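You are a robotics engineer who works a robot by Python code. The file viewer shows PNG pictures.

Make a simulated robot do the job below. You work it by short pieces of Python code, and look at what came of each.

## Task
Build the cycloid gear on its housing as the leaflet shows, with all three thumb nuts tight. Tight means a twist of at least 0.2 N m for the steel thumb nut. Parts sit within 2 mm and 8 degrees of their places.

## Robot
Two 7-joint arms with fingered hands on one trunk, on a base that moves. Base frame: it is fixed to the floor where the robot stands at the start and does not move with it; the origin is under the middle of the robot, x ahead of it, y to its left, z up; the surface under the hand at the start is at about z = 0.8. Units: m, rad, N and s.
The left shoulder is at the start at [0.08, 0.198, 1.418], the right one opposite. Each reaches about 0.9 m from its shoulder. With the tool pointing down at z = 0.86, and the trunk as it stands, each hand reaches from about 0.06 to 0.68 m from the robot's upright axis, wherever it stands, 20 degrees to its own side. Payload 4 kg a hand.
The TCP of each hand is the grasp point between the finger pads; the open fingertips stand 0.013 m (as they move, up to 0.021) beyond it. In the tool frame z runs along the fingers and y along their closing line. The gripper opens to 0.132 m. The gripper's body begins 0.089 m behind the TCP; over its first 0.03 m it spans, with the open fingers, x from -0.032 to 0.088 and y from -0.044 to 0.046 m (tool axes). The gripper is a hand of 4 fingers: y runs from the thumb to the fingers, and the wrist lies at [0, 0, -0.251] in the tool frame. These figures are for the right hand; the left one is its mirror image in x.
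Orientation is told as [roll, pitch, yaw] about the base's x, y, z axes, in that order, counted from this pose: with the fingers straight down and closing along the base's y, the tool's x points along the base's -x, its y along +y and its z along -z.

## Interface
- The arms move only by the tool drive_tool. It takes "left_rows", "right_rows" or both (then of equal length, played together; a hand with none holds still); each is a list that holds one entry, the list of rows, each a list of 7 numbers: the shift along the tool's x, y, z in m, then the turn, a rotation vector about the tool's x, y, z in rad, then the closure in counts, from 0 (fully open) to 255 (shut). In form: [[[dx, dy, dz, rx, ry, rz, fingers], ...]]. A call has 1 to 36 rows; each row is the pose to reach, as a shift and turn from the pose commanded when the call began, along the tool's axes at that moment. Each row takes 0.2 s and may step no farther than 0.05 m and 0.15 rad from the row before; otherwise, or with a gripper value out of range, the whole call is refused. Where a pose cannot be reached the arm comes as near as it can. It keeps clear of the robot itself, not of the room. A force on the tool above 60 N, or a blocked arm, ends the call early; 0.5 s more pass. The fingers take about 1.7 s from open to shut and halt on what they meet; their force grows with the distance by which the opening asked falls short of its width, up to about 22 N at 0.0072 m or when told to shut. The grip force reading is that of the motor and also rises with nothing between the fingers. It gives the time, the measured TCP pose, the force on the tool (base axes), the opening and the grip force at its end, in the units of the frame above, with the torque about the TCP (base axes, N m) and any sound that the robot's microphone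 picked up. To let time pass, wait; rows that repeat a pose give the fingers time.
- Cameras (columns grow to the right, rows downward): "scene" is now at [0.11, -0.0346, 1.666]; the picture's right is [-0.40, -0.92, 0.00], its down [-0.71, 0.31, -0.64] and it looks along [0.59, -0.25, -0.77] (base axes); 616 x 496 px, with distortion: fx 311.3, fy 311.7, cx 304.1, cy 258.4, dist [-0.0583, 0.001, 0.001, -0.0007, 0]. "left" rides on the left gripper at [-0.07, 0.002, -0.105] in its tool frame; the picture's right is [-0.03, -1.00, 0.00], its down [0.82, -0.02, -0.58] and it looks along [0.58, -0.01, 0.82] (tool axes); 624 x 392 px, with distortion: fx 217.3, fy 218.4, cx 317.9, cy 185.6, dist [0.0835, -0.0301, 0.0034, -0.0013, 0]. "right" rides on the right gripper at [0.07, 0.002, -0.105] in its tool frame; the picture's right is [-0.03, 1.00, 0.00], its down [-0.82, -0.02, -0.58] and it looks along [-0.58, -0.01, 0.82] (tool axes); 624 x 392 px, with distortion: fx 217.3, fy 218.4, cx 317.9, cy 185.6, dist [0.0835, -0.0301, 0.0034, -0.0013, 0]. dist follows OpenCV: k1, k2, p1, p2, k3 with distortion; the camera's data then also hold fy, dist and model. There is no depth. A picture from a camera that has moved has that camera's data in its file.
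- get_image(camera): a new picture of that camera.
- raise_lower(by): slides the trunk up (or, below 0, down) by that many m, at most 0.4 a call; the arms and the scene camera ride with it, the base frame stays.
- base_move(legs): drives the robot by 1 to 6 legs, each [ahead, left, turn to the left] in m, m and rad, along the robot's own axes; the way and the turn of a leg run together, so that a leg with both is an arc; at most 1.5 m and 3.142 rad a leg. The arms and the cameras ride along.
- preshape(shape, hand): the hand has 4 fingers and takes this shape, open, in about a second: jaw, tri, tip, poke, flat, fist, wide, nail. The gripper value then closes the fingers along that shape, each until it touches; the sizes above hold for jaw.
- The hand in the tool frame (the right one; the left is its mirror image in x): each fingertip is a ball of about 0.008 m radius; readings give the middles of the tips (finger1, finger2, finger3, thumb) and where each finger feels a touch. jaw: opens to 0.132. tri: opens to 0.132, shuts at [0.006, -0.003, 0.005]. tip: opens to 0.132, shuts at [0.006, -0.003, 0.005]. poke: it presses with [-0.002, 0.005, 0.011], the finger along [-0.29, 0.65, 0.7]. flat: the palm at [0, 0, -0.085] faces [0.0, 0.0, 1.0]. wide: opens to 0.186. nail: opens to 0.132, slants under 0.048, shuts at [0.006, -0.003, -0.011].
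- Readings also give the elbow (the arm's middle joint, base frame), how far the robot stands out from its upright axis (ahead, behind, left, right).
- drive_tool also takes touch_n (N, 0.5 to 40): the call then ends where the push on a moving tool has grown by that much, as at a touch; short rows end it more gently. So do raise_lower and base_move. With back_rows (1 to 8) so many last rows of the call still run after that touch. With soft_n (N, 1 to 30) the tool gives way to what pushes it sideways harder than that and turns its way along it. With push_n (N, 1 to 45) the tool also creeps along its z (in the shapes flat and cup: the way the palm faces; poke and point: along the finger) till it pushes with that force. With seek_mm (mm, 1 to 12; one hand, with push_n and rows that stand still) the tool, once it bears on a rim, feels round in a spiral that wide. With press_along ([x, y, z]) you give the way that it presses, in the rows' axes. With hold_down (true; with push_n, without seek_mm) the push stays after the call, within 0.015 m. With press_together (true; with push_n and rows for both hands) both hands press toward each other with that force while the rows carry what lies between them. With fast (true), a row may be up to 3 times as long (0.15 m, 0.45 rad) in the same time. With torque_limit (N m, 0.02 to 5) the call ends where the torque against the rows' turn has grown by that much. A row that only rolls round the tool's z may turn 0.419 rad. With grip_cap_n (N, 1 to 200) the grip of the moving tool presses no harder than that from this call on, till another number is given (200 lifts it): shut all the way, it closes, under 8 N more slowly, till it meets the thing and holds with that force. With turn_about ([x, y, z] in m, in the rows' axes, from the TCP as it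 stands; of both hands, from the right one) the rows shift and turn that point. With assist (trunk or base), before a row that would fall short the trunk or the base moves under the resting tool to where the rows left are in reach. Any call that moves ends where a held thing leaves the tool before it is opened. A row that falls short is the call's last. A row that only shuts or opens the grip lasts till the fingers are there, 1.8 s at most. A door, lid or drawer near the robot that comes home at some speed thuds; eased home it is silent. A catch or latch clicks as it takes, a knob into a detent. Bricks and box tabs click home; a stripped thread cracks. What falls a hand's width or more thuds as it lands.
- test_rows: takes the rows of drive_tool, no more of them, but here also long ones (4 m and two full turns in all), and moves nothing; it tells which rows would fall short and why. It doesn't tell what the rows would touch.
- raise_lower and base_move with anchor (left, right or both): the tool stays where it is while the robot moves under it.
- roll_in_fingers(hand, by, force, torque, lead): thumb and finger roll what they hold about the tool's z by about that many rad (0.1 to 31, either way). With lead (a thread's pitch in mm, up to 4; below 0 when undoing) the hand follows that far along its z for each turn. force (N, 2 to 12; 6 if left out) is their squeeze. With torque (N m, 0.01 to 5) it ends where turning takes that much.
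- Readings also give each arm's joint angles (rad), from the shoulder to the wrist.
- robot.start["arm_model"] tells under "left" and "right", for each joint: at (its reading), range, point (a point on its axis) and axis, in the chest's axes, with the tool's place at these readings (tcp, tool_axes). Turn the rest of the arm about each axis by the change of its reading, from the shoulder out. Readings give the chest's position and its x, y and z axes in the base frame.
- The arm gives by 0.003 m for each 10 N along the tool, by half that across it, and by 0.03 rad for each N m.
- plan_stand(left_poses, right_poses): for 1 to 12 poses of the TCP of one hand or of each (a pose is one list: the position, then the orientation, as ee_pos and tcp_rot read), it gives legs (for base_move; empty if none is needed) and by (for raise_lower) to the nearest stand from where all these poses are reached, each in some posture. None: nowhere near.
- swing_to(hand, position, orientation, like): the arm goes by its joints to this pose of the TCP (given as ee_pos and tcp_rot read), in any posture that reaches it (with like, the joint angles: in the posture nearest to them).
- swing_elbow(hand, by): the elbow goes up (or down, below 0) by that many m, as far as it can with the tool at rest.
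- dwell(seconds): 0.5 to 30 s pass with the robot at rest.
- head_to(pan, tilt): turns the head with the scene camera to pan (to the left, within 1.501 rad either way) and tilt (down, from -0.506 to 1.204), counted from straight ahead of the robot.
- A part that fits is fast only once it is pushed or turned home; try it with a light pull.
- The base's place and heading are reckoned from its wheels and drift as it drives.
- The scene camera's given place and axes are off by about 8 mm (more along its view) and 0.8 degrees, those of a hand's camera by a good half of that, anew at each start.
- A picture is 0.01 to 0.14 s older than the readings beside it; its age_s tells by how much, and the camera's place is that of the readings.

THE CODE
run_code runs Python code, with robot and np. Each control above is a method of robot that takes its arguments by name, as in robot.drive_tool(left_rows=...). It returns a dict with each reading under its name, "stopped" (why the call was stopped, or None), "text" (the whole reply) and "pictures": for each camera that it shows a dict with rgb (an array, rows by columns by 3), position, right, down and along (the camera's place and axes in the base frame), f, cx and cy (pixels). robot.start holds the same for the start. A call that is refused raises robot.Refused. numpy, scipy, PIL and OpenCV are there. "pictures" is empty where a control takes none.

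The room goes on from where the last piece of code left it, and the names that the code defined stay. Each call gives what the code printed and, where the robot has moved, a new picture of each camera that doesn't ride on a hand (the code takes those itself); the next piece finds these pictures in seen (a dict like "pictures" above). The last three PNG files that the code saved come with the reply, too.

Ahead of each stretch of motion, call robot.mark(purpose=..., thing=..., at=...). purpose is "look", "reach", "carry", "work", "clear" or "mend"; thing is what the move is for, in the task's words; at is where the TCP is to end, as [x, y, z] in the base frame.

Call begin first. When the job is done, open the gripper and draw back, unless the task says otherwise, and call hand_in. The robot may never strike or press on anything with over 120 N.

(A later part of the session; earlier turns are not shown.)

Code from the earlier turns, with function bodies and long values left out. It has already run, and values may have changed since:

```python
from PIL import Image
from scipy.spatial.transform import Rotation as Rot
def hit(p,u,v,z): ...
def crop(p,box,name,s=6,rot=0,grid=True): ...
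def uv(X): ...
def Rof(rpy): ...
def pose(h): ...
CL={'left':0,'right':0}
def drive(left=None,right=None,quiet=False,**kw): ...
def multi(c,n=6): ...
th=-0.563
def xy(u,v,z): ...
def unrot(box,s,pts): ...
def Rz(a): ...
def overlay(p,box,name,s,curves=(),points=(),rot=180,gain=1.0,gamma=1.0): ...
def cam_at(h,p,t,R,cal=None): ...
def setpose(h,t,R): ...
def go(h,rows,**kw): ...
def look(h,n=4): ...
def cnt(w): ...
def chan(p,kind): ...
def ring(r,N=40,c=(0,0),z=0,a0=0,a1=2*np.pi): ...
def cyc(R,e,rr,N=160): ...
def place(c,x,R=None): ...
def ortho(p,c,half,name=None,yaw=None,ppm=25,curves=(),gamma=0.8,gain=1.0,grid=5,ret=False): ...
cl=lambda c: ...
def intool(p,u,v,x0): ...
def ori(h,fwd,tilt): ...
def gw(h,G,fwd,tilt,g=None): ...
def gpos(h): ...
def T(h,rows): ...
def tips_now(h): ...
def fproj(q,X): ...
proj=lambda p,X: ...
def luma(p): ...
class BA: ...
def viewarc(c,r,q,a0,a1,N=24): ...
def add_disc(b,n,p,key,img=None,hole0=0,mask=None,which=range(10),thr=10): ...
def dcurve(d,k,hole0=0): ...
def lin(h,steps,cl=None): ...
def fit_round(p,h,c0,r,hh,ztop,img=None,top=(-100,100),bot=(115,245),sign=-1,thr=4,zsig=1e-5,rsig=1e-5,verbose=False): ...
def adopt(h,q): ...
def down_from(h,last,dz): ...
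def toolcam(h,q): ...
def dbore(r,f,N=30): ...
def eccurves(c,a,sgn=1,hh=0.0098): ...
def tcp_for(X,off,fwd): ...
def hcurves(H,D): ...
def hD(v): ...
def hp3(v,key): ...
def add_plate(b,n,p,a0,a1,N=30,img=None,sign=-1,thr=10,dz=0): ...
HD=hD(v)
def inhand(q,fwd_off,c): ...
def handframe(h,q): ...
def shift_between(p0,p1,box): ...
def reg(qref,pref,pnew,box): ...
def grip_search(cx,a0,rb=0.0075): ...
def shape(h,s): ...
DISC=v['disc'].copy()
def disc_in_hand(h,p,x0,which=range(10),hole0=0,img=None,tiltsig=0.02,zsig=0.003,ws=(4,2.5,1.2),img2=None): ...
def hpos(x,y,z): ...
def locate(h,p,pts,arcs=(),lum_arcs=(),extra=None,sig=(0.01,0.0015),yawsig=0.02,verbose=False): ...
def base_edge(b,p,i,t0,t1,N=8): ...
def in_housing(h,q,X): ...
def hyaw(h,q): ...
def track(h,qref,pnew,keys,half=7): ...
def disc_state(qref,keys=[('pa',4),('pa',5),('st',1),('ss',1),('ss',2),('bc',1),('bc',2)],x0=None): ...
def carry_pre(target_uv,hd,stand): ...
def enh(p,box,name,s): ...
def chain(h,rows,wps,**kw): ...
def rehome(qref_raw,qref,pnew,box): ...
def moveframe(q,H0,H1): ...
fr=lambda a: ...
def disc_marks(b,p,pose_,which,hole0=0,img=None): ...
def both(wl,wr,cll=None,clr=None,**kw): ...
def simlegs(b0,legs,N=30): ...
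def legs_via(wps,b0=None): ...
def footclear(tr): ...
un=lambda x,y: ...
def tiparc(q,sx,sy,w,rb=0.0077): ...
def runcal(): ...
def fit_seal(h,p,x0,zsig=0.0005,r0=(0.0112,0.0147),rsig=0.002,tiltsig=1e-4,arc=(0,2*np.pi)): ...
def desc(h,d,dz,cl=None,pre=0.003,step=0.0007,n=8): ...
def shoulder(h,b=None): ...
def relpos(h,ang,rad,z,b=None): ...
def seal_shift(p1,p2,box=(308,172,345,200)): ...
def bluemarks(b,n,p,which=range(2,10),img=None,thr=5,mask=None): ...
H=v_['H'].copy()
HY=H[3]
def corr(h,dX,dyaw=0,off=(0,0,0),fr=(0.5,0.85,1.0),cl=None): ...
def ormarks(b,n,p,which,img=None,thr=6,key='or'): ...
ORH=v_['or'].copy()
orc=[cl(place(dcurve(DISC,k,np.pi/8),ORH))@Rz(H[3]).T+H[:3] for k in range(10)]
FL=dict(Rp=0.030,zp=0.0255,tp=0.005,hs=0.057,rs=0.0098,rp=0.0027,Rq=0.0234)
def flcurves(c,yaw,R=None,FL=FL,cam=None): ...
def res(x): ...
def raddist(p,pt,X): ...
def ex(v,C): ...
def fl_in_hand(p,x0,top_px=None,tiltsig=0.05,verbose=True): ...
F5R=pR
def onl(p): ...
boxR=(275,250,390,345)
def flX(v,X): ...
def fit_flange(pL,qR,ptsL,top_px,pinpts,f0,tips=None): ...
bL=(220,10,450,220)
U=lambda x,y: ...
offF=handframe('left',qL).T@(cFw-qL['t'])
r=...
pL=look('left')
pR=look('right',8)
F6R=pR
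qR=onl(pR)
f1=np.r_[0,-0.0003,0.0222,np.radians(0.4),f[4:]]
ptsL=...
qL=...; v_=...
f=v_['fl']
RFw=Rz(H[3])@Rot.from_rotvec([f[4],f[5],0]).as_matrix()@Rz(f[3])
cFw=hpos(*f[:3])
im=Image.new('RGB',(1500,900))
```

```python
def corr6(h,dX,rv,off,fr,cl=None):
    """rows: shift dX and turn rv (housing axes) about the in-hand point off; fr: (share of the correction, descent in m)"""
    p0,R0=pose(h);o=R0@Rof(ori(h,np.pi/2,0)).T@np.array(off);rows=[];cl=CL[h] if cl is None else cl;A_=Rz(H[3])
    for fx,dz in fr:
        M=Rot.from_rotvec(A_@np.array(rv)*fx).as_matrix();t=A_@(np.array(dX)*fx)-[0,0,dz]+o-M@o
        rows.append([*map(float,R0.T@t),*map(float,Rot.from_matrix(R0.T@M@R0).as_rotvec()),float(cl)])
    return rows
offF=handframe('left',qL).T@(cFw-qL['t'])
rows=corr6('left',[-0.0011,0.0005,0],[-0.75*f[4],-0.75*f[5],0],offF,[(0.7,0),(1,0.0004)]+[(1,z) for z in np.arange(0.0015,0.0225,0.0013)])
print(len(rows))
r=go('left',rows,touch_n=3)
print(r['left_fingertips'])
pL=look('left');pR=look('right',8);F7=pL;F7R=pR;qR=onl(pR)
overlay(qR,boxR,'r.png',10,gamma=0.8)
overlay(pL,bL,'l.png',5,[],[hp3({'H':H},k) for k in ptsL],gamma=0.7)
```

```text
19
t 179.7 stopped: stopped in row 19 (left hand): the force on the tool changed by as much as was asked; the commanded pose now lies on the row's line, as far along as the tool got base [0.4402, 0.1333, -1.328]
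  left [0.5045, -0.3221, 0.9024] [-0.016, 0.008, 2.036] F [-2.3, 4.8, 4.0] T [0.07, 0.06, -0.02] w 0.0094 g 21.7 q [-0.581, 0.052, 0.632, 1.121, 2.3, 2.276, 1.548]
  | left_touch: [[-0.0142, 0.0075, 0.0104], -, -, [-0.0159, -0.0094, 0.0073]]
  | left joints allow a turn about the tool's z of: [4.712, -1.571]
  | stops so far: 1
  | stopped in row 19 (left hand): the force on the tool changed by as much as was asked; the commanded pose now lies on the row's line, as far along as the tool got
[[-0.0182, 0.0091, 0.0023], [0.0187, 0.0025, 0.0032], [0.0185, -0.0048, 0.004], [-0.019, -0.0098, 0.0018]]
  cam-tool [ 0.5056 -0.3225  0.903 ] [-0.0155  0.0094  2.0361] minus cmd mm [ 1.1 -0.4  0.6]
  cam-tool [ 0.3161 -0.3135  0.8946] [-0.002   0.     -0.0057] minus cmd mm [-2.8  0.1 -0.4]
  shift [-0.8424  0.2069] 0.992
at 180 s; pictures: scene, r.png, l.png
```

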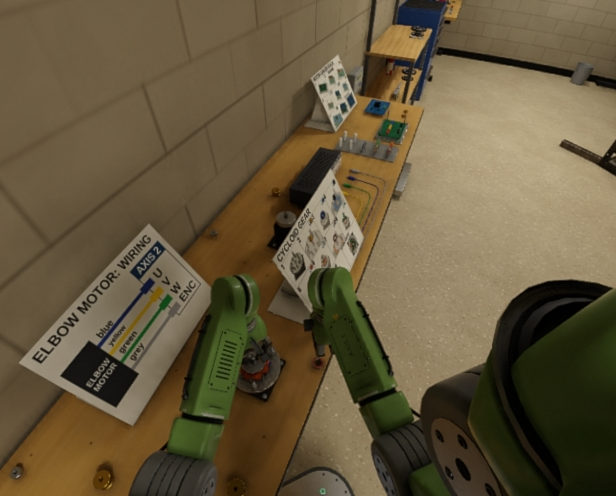

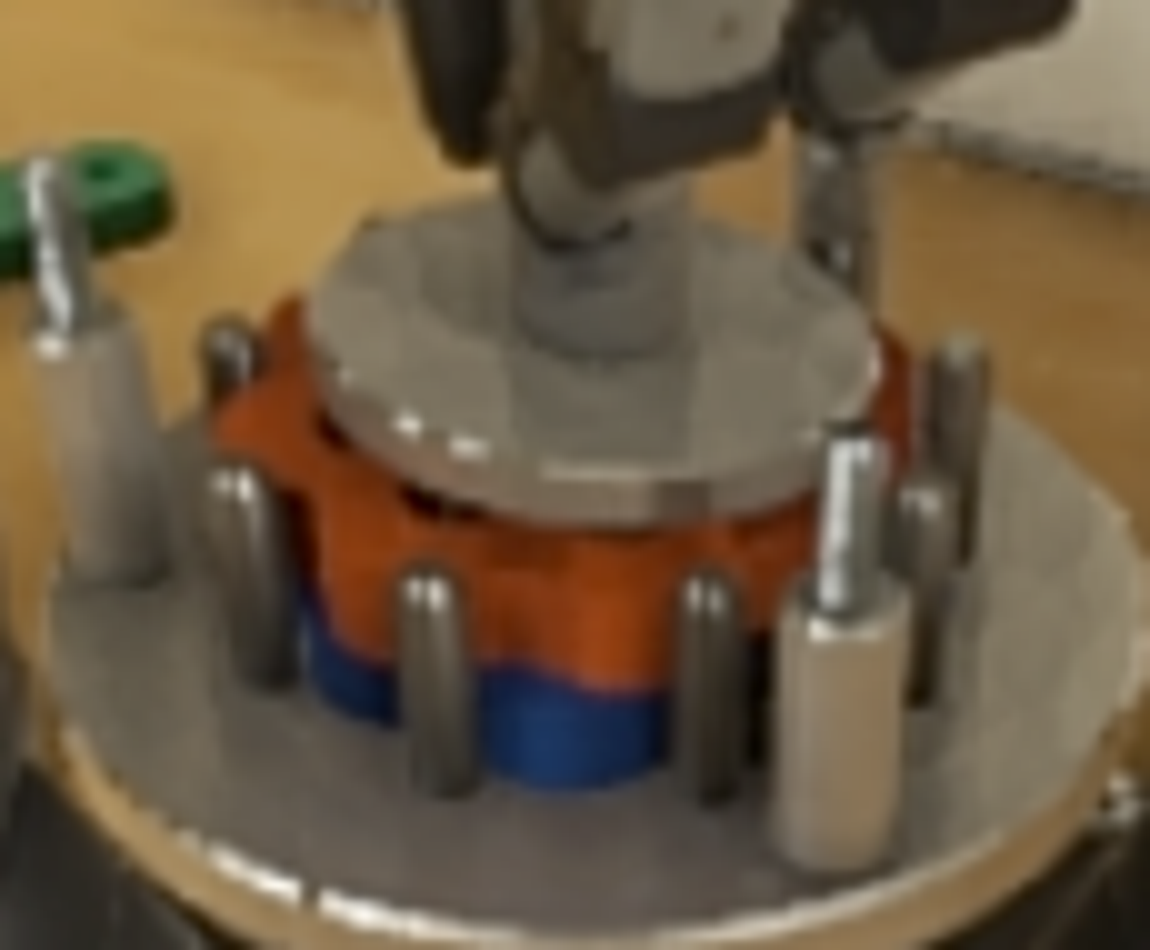

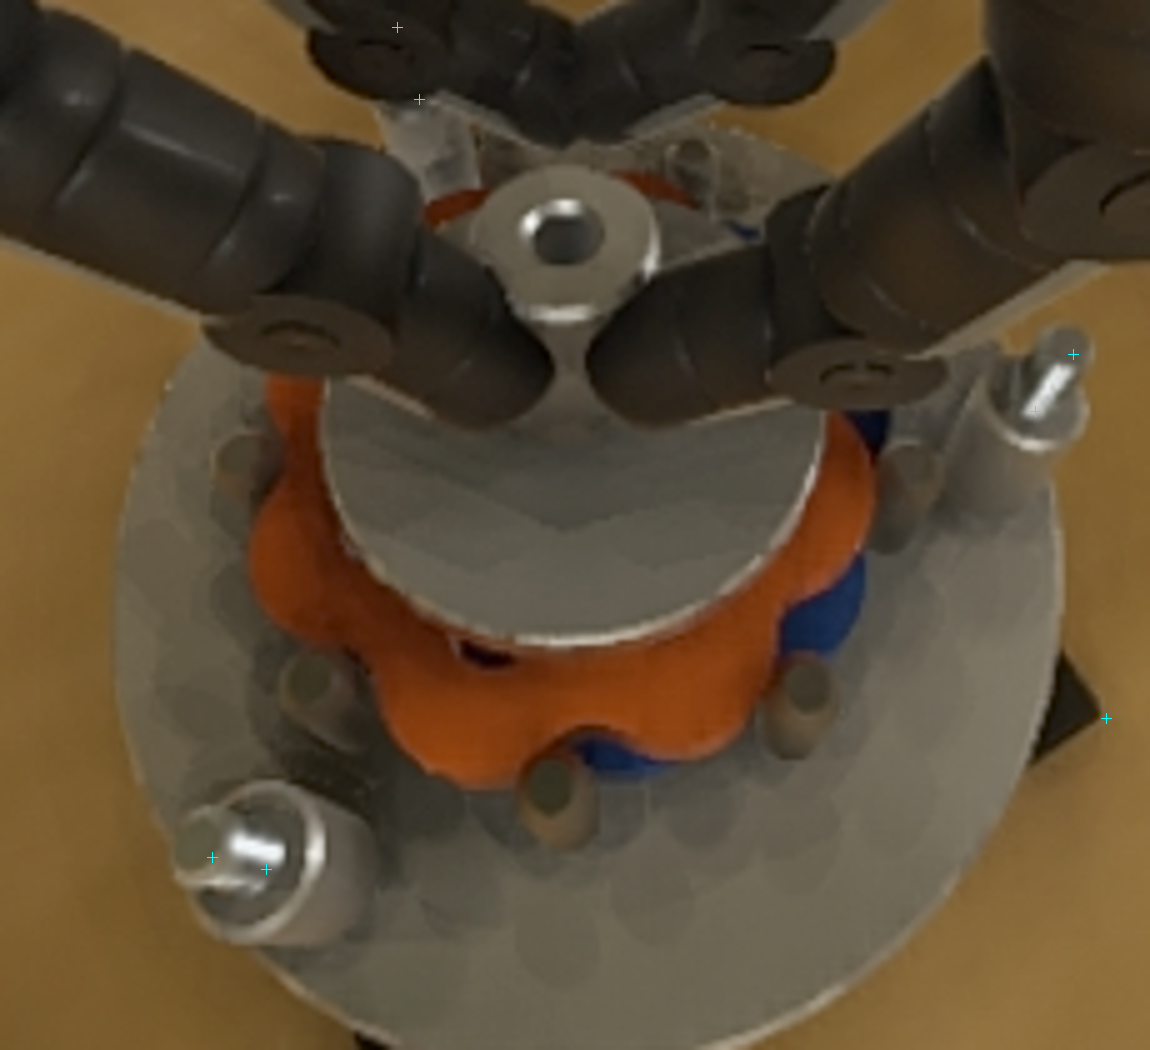

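```python
pS=multi('scene',4);bS=(160,330,340,490);overlay(pS,bS,'s.png',6,hcurves(H,HD),rot=0,gamma=0.8)
overlay(pR,(290,100,380,160),'r.png',12,gamma=0.8)
```

```text
at 180 s; pictures: s.png, r.png
```

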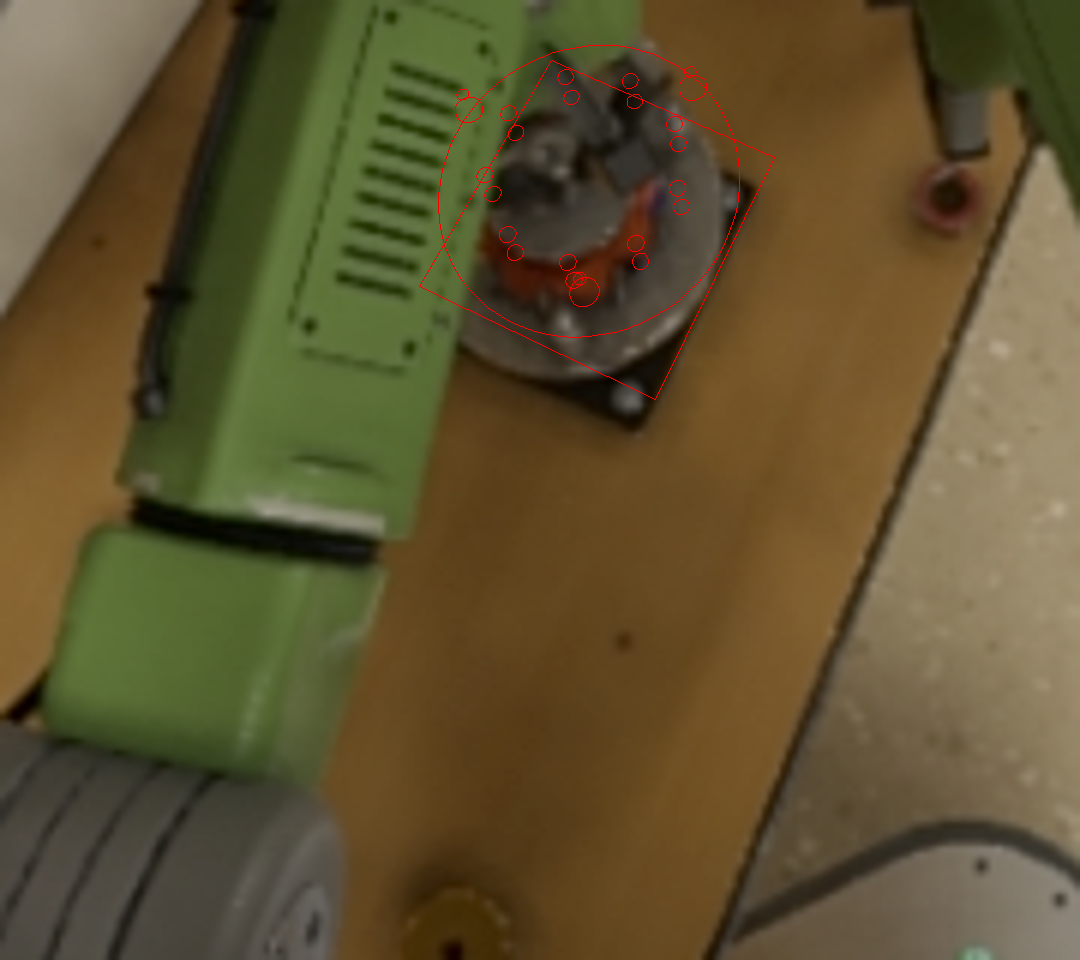

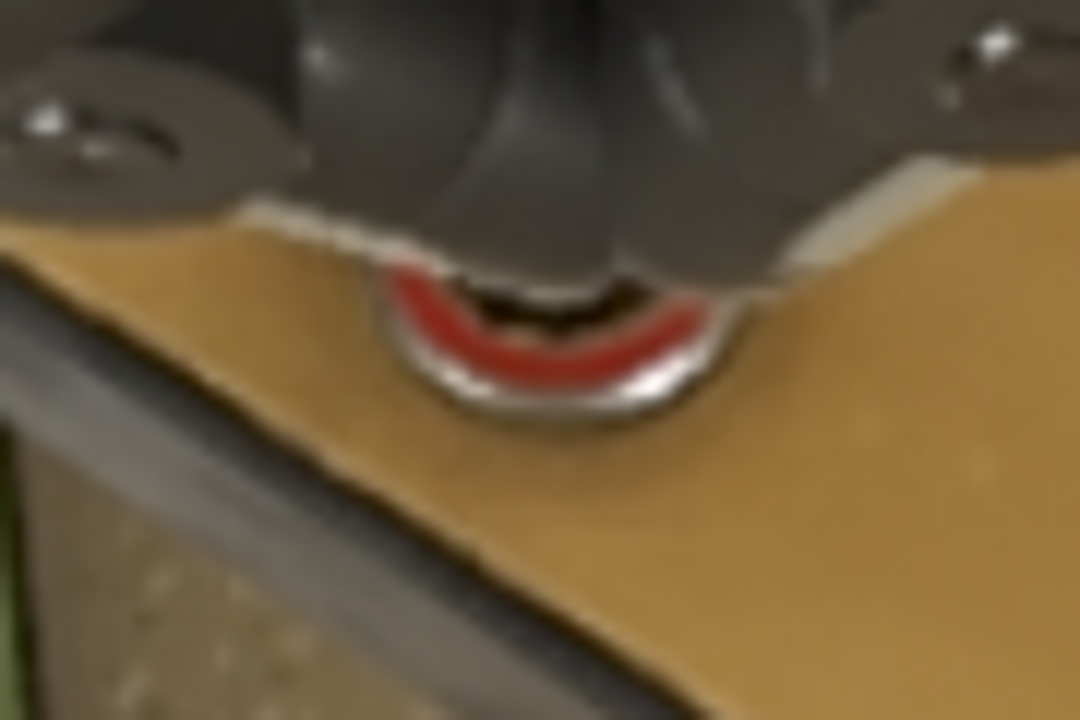

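```python
robot.mark(purpose='clear',thing='output flange',at=list(map(float,pose('left')[0]+[0,0,0.04])))
rows=lin('left',[[0,0,0.0008]],cnt(0.030))
for dz,w in zip([0.006,0.016,0.03,0.04],[0.032,0.04,0.052,0.062]): rows+=lin('left',[[0,0,dz]],cnt(w))
r=go('left',rows)
pL=look('left');pR=look('right',8);Lref_fl=pL;Rref_fl=pR;qR=onl(pR)
cf=hpos(0,-0.0002,0.0206-FL['zp']+FL['tp'])
overlay(qR,(275,250,390,370),'r.png',8,flcurves(cf,HY)[:4],gamma=0.8)
overlay(pL,bL,'l.png',5,flcurves(cf,HY)[:4],[hp3({'H':H},k) for k in ptsL],gamma=0.7)
qc=cam_at('right',pR['raw'],np.array([0.3662,-0.4273,1.1134]),Rof([0.0042,-0.0566,-0.7342]))
CH=np.array([hit(qc,*un(x,y),0.8085) for x,y in[(197,540),(63,613),(157,643)]]);Cc=CH.mean(0)
print(uv(Cc),[ (round(np.linalg.norm(c_-Cc),4),round(np.degrees(np.arctan2(*(c_-Cc)[[1,0]])-th),1)) for c_ in CH])
Bc,_,_=fit_seal('right',pR,hit(toolcam('right',pR),*unrot((290,100,380,160),12,{0:(557,225)})[0],0.8085-pR['t'][2]),zsig=0.001,r0=(0.01158,0.01416),rsig=0.00005,arc=(np.radians(205),np.radians(335)))
Bw=pR['t']+handframe('right',pR)@Bc[:3];print('bearing',uv(Bw),'edge',[uv(hit(pR,*unrot((290,100,380,160),12,{0:p_})[0],0.8015)) for p_ in[(0,255),(700,705)]])
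```

```text
t 182.3 stopped: None base [0.4403, 0.1333, -1.326]
  left [0.5056, -0.3246, 0.9411] [-0.019, 0.012, 2.035] F [0.6, -0.3, 0.0] T [-0.01, -0.02, 0.02] w 0.0604 g 0.0 q [-0.583, 0.021, 0.75, 1.122, 2.187, 2.429, 1.438]
  | left joints allow a turn about the tool's z of: [4.712, -1.745]
  | stops so far: 1
  cmd [ 0.5045 -0.3221  0.9424] [-0.016  0.008  2.036] reading-cmd mm [ 1.1 -2.5 -1.3]
  cam-tool [ 0.5069 -0.3243  0.9399] [-0.0178  0.0134  2.0368] minus cmd mm [ 2.4 -2.2 -2.5]
  cam-tool [ 0.3179 -0.3127  0.8934] [-0.0013  0.0006 -0.0046] minus cmd mm [-0.9  0.9 -1.6]
  shift [-0.0394  0.0078] 0.999
[0.6605 0.2159 0.8085] [(np.float64(0.0534), np.float64(-32.0)), (np.float64(0.0577), np.float64(92.6)), (np.float64(0.0517), np.float64(-145.5))]
  seal in hand mm [ -9.06  13.32 -84.62  11.55  14.19] tilt [0. 0.] med 0.13 95
bearing [ 0.4422 -0.0801  0.8087] edge [array([ 0.4199, -0.0426,  0.8015]), array([ 0.4188, -0.107 ,  0.8015])]
at 182 s; pictures: scene, r.png, l.png
```

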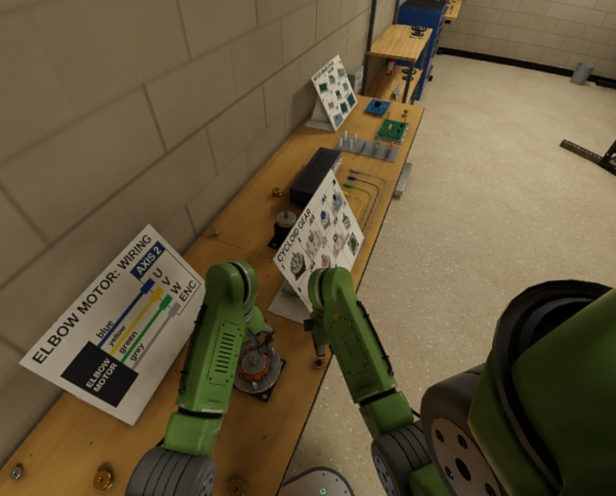

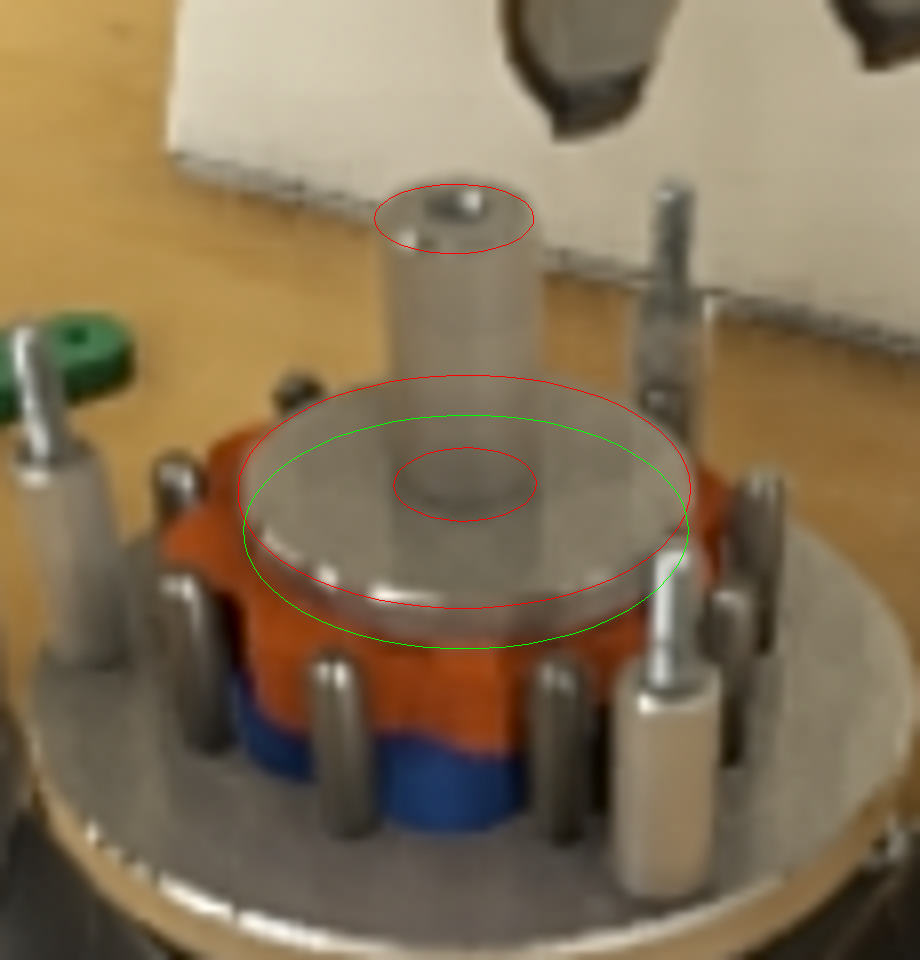

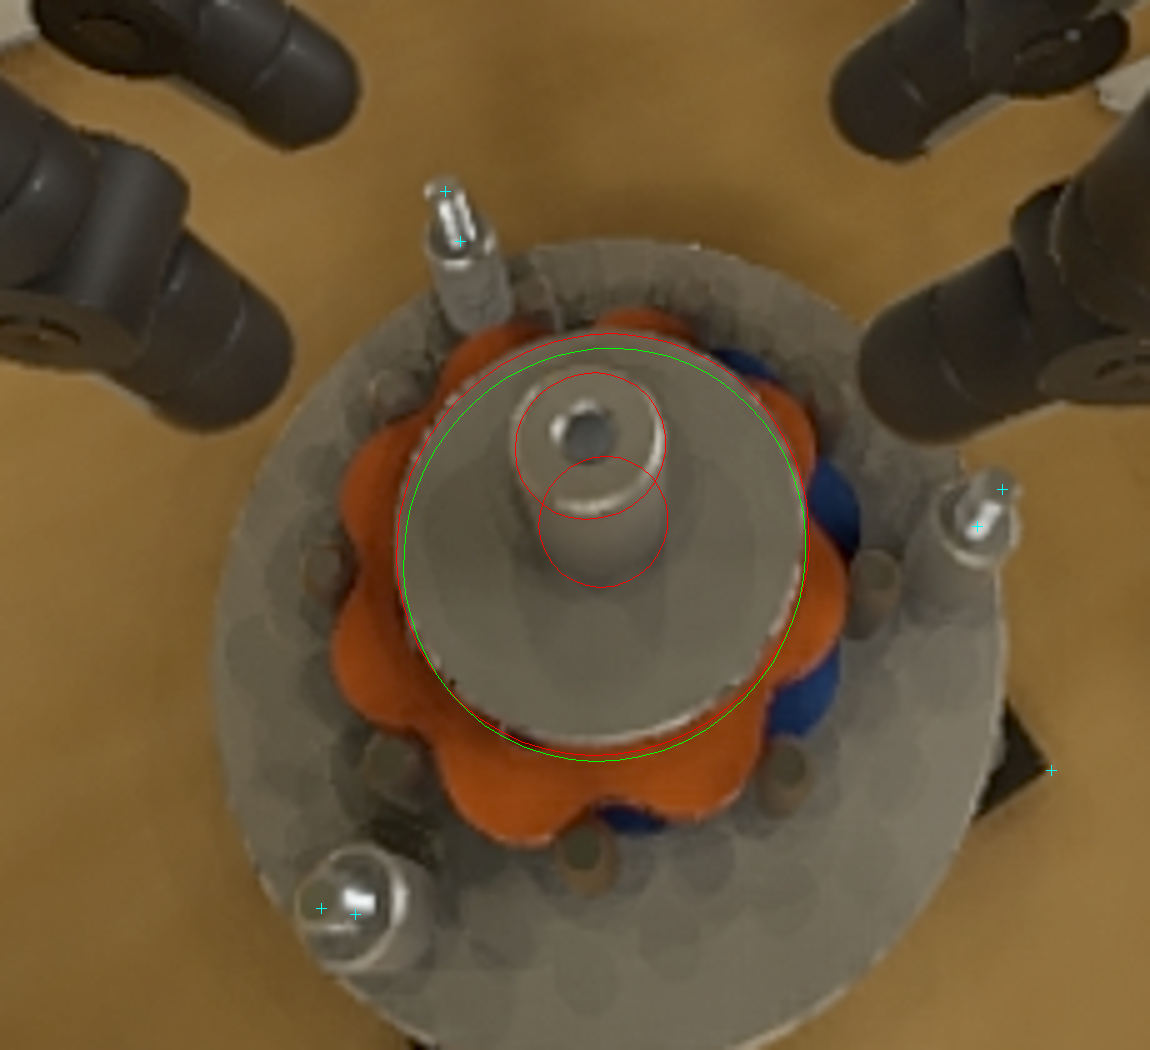

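```python
fwB=th+np.radians(10)
eR=pR['t']-pose('right')[0];tR=np.array([Bw[0],Bw[1],0.829])-eR*[1,1,0]
tL=xy(0.655,0.195,0.895);fwW=th+np.radians(-110)
rl,rr=both([(xy(0.63,0.09,0.935),ori('left',th+np.radians(-65),0)),(tL,ori('left',fwW,0))],[(tR+[0,0,0.02],ori('right',fwB+0.05,0)),(tR,ori('right',fwB,0))],cnt(0.066),cnt(0.030),vmax=0.035)
tx=robot.test_rows(left_rows=[rl],right_rows=[rr])['text'].split('\n')[0];print(len(rl),tx)
assert tx.startswith('every')
robot.mark(purpose='mend',thing='bearing',at=list(map(float,[Bw[0],Bw[1],0.815])))
r=drive(left=rl,right=rr)
if r['stopped'] is None: setpose('left',tL,Rof(ori('left',fwW,0)));setpose('right',tR,Rof(ori('right',fwB,0)))
pL=look('left');pR=look('right')
xB,q,cv=fit_seal('right',pR,handframe('right',pR).T@(Bw-pR['t']),zsig=0.003,r0=(0.01158,0.01416),rsig=0.00005)
overlay(q,(250,90,400,220),'r.png',7,cv)
Image.fromarray(pL['rgb']).resize((1248,784),Image.BICUBIC).rotate(180).save('l.png')
```

```text
12 every row is in reach
t 185.8 stopped: None base [0.4403, 0.1332, -1.326]
  left [0.6602, -0.1865, 0.8935] [-0.007, 0.0, 0.657] F [-0.3, 1.6, 0.0] T [0.0, 0.0, -0.03] w 0.0649 g 0.0 q [-0.215, -0.717, 1.045, 1.443, 2.358, 2.203, -0.147]
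  right [0.3333, -0.3058, 0.8289] [-0.003, 0.0, -0.395] F [0.5, 0.6, 0.1] T [0.03, -0.03, -0.02] w 0.0291 g 0.1 q [0.035, -0.518, 0.887, 1.241, 2.499, 1.96, -0.042]
  | left joints allow a turn about the tool's z of: [2.967, -3.316]
  | right joints allow a turn about the tool's z of: [3.142, -2.967]
  | stops so far: 1
  cam-tool [ 0.6606 -0.1863  0.8942] [-0.0074  0.0005  0.6556] minus cmd mm [ 2.6 -1.6 -0.8]
  cam-tool [ 0.3314 -0.3064  0.8261] [-0.005   0.0015 -0.3962] minus cmd mm [-0.8 -1.7 -2.9]
  seal in hand mm [ -0.65  -0.87 -19.44  11.61  14.13] tilt [0. 0.] med 0.13 103
at 186 s; pictures: scene, r.png, l.png
```

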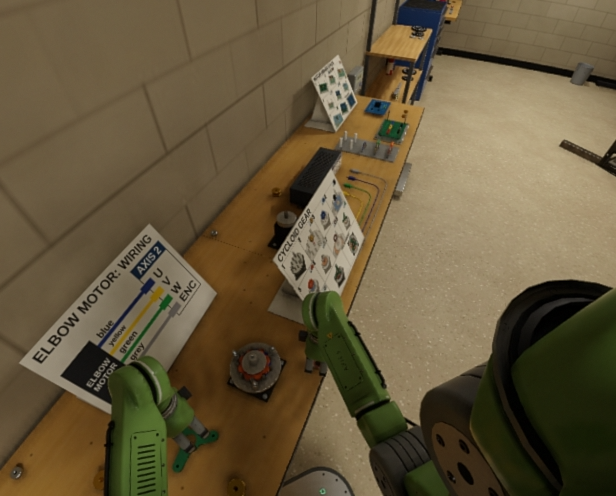

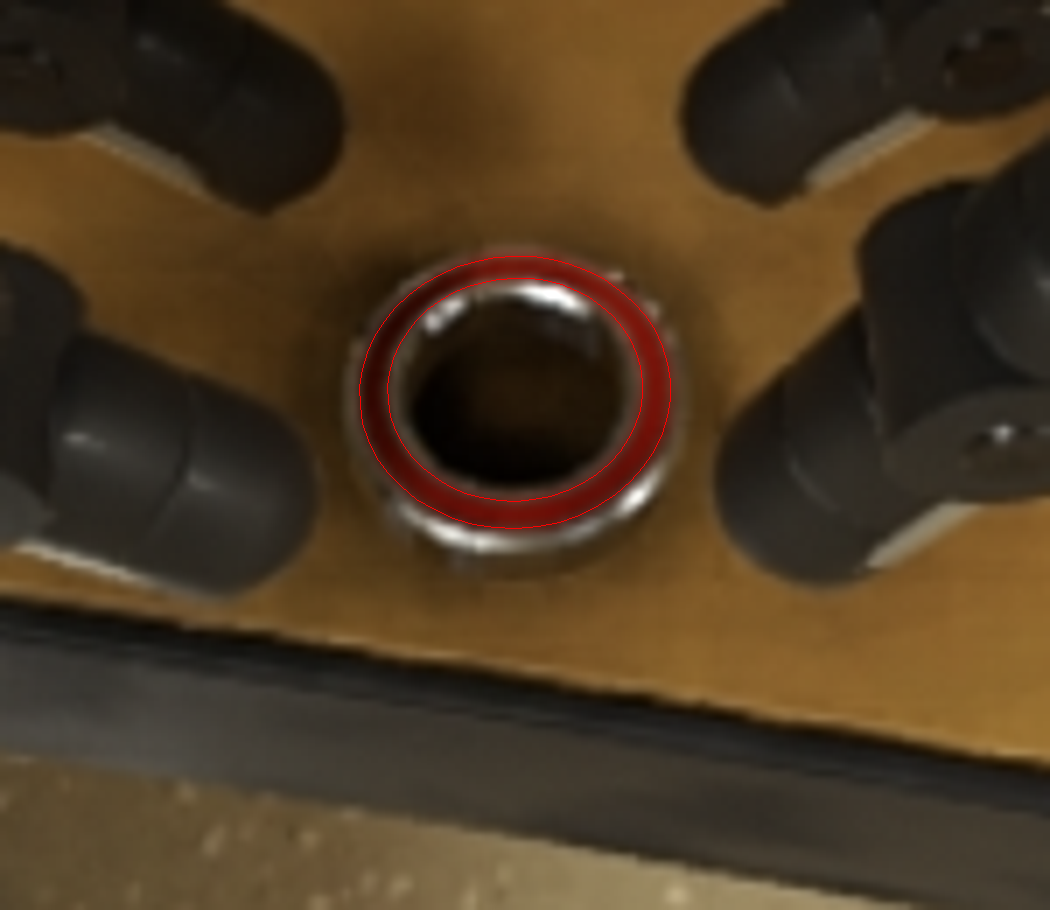

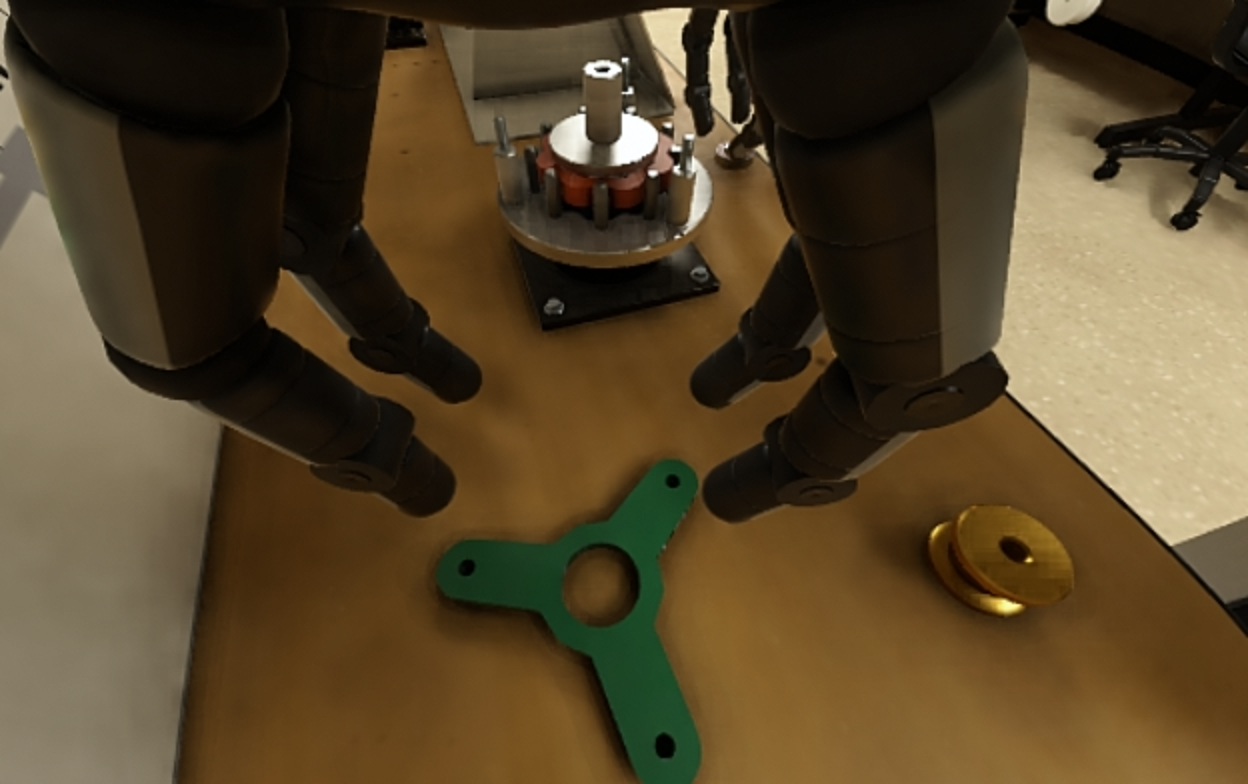

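```python
SEAL=(0.01158*1.024,0.01416*1.024)
xB,q,cv=fit_seal('right',pR,xB[:3]+[0,0.0016,-0.0028],zsig=0.003,r0=SEAL,rsig=0.00003)
CovL=pL
dR=handframe('right',pR)@np.array([xB[0],xB[1],0]);dR[2]=0
dz=-xB[2]-0.0079
rows=lin('right',[dR*0.7-[0,0,0.004],dR-[0,0,0.0085],dR-[0,0,dz-0.0025]]+[dR-[0,0,dz-0.0025+0.0007*(i+1)] for i in range(8)])
r=go('right',rows,touch_n=2.5)
pR=look('right')
xB,q,cv=fit_seal('right',pR,[0,0,-0.008],zsig=0.003,r0=SEAL,rsig=0.00003)
overlay(q,(260,110,390,230),'r.png',8,cv,gamma=0.8);print(r['right_fingertips'])
```

```text
seal in hand mm [ -0.72   0.85 -22.39  11.87  14.49] tilt [0. 0.] med 0.15 103
t 188.0 stopped: stopped in row 9 (right hand): the force on the tool changed by as much as was asked; the commanded pose now lies on the row's line, as far along as the tool got base [0.4403, 0.1332, -1.326]
  right [0.3344, -0.3057, 0.8164] [-0.003, 0.0, -0.395] F [-0.8, -0.3, 1.4] T [0.05, -0.01, 0.01] w 0.029 g 0.1 q [0.031, -0.496, 0.848, 1.225, 2.524, 1.911, -0.012]
  | right_touch: [[0.0167, 0.0223, 0.0149], -, [-0.0179, -0.0219, 0.0149], -]
  | right joints allow a turn about the tool's z of: [2.967, -2.967]
  | stops so far: 1
  | stopped in row 9 (right hand): the force on the tool changed by as much as was asked; the commanded pose now lies on the row's line, as far along as the tool got
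  cam-tool [ 0.3326 -0.3059  0.8143] [-0.0038  0.0003 -0.3954] minus cmd mm [-1.8 -0.2 -2.1]
  seal in hand mm [ 0.1   0.15 -7.82 11.88 14.48] tilt [-0.  0.] med 0.14 103
[[0.0185, 0.0232, 0.0057], [-0.0179, 0.0231, 0.0048], [-0.0177, -0.0226, 0.005], [0.0194, -0.0232, 0.0049]]
at 188 s; pictures: scene, r.png
```

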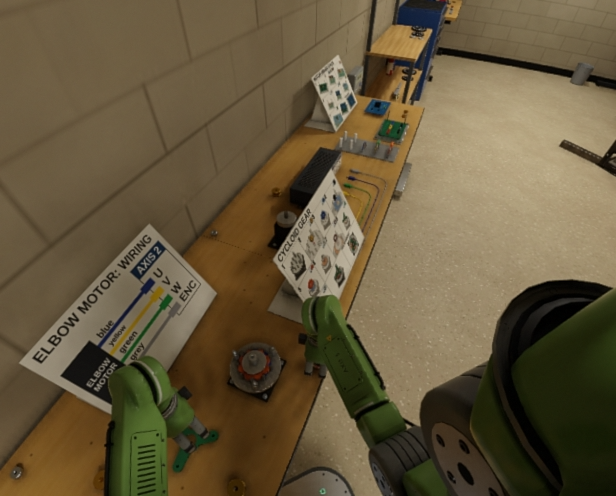

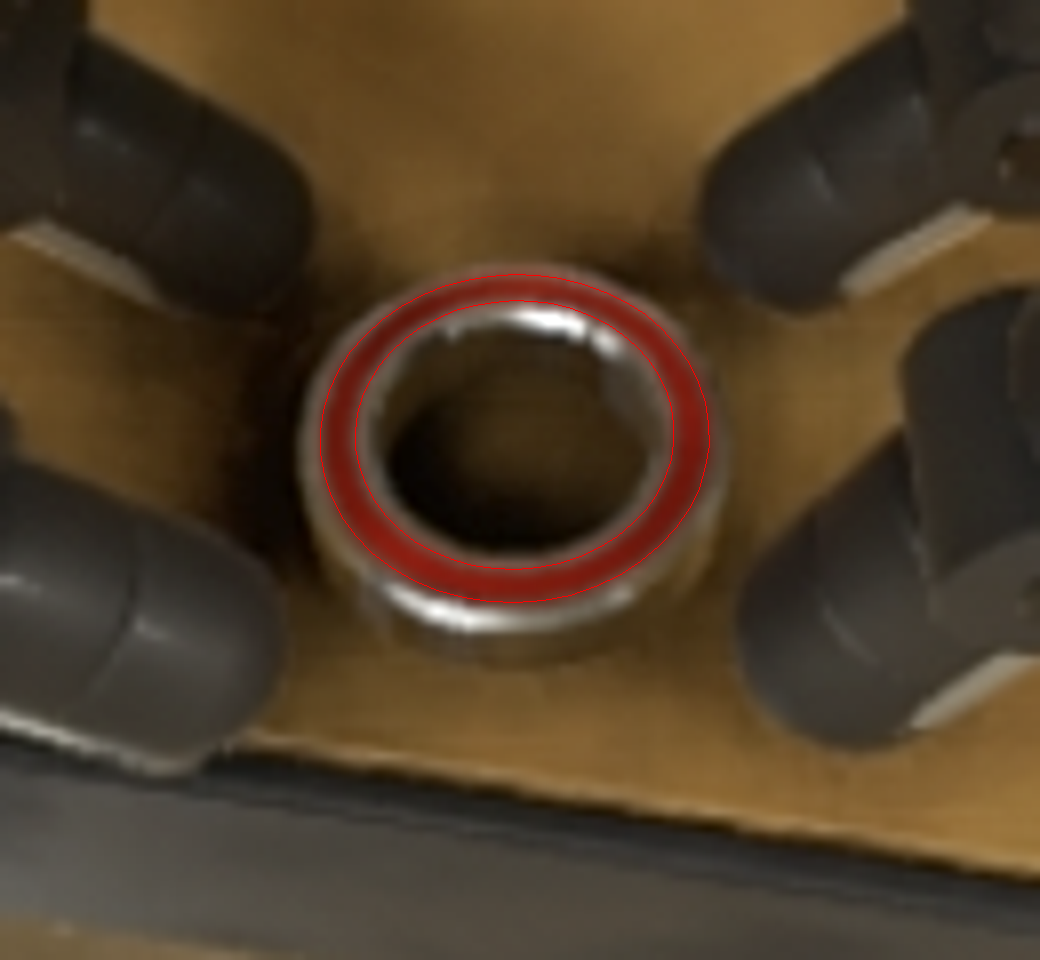

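```python
r=go('right',lin('right',[[0,0,0]],255),grip_cap_n=7,push_n=3)
print(r['right_fingertips'])
pR=look('right')
xB,q,cv=fit_seal('right',pR,[0,0,-0.008],zsig=0.002,r0=SEAL,rsig=0.00003,tiltsig=0.03)
overlay(q,(260,110,390,230),'r.png',8,cv,gamma=0.7)
n_touch=sum(t is not None for t in r.get('right_touch',[None]*4));print(n_touch)
```

```text
t 189.7 stopped: None base [0.4403, 0.1332, -1.326]
  right [0.3339, -0.3052, 0.816] [-0.004, -0.002, -0.395] F [2.2, 0.9, 4.6] T [0.05, 0.05, -0.01] w 0.0053 g 6.9 q [0.031, -0.496, 0.85, 1.225, 2.524, 1.913, -0.014]
  | right_touch: [[0.0139, 0.0088, 0.0101], [-0.0135, 0.0075, 0.0104], [-0.0136, -0.0058, 0.0117], [0.0149, -0.0062, 0.0102]]
  | right joints allow a turn about the tool's z of: [2.967, -2.967]
  | stops so far: 1
[[0.0179, 0.0109, 0.0049], [-0.0187, 0.0092, 0.0045], [-0.0187, -0.0079, 0.004], [0.0194, -0.0074, 0.0036]]
  cam-tool [ 0.3335 -0.3059  0.8149] [-0.0054 -0.0014 -0.3951] minus cmd mm [-0.4 -0.7 -1.1]
  seal in hand mm [-0.44  0.29 -8.65 11.86 14.5 ] tilt [-0.2 -0. ] med 0.12 45
4
at 190 s; pictures: scene, r.png
```

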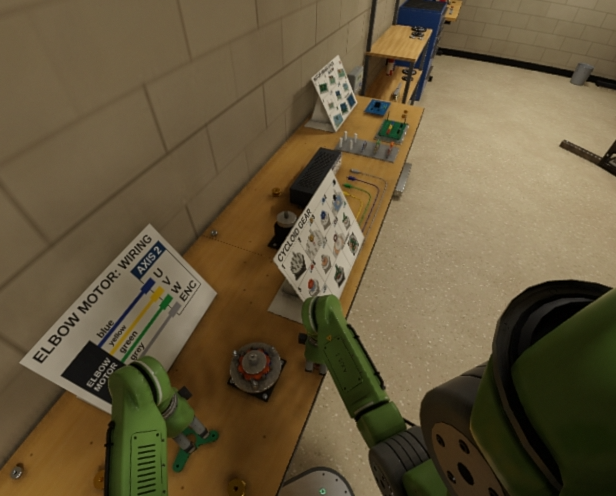

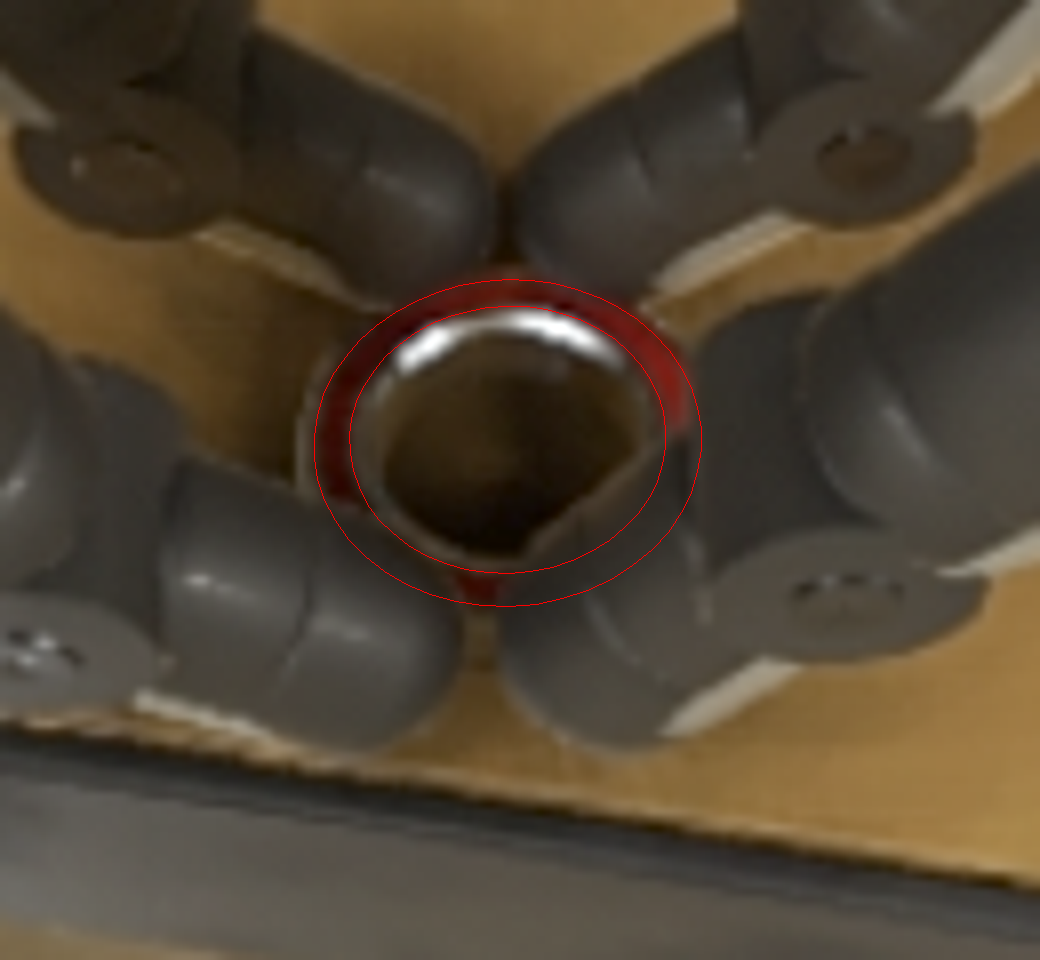

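```python
robot.mark(purpose='carry',thing='bearing',at=list(map(float,hpos(0,0,0.042))))
e_=xy(1,0.3,0)
r=go('right',lin('right',[[0,0,0],[0,0,0],[0,0,0.002],e_*0.002+[0,0,0.005],e_*0.008+[0,0,0.009],e_*0.016+[0,0,0.013]],255),grip_cap_n=11)
print(r['right_fingertips'])
pR=look('right')
xB,q,cv=fit_seal('right',pR,xB[:3],zsig=0.002,r0=SEAL,rsig=0.00003,tiltsig=0.05)
overlay(q,(260,110,390,230),'r.png',8,cv,gamma=0.7)
pL=look('left');crop(pL,(230,280,330,350),'l.png',10,180,False)
```

```text
t 191.3 stopped: None base [0.4403, 0.1332, -1.326]
  right [0.3499, -0.3109, 0.8273] [-0.004, 0.0, -0.395] F [0.2, 0.5, 0.2] T [-0.01, -0.01, -0.01] w 0.0052 g 10.8 q [-0.016, -0.482, 0.869, 1.222, 2.498, 1.96, 0.01]
  | right_touch: [[0.0141, 0.0083, 0.0118], [-0.014, 0.0062, 0.0122], [-0.0135, -0.0059, 0.0119], [0.0154, -0.0072, 0.0113]]
  | right joints allow a turn about the tool's z of: [2.967, -3.142]
  | stops so far: 1
  cmd [ 0.35   -0.3097  0.829 ] [-0.004 -0.002 -0.395] reading-cmd mm [-0.1 -1.2 -1.7]
[[0.0179, 0.0109, 0.0049], [-0.0181, 0.0078, 0.0045], [-0.0187, -0.0079, 0.004], [0.0194, -0.0074, 0.0036]]
  cam-tool [ 0.3487 -0.3102  0.826 ] [-0.0053  0.0024 -0.3958] minus cmd mm [-1.3 -0.5 -3. ]
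  seal in hand mm [-0.25  0.25 -9.02 11.86 14.5 ] tilt [-1.1 -0.4] med 0.13 40
  cam-tool [ 0.6605 -0.1865  0.8942] [-0.0072  0.0006  0.6557] minus cmd mm [ 2.6 -1.8 -0.8]
at 191 s; pictures: scene, r.png, l.png
```

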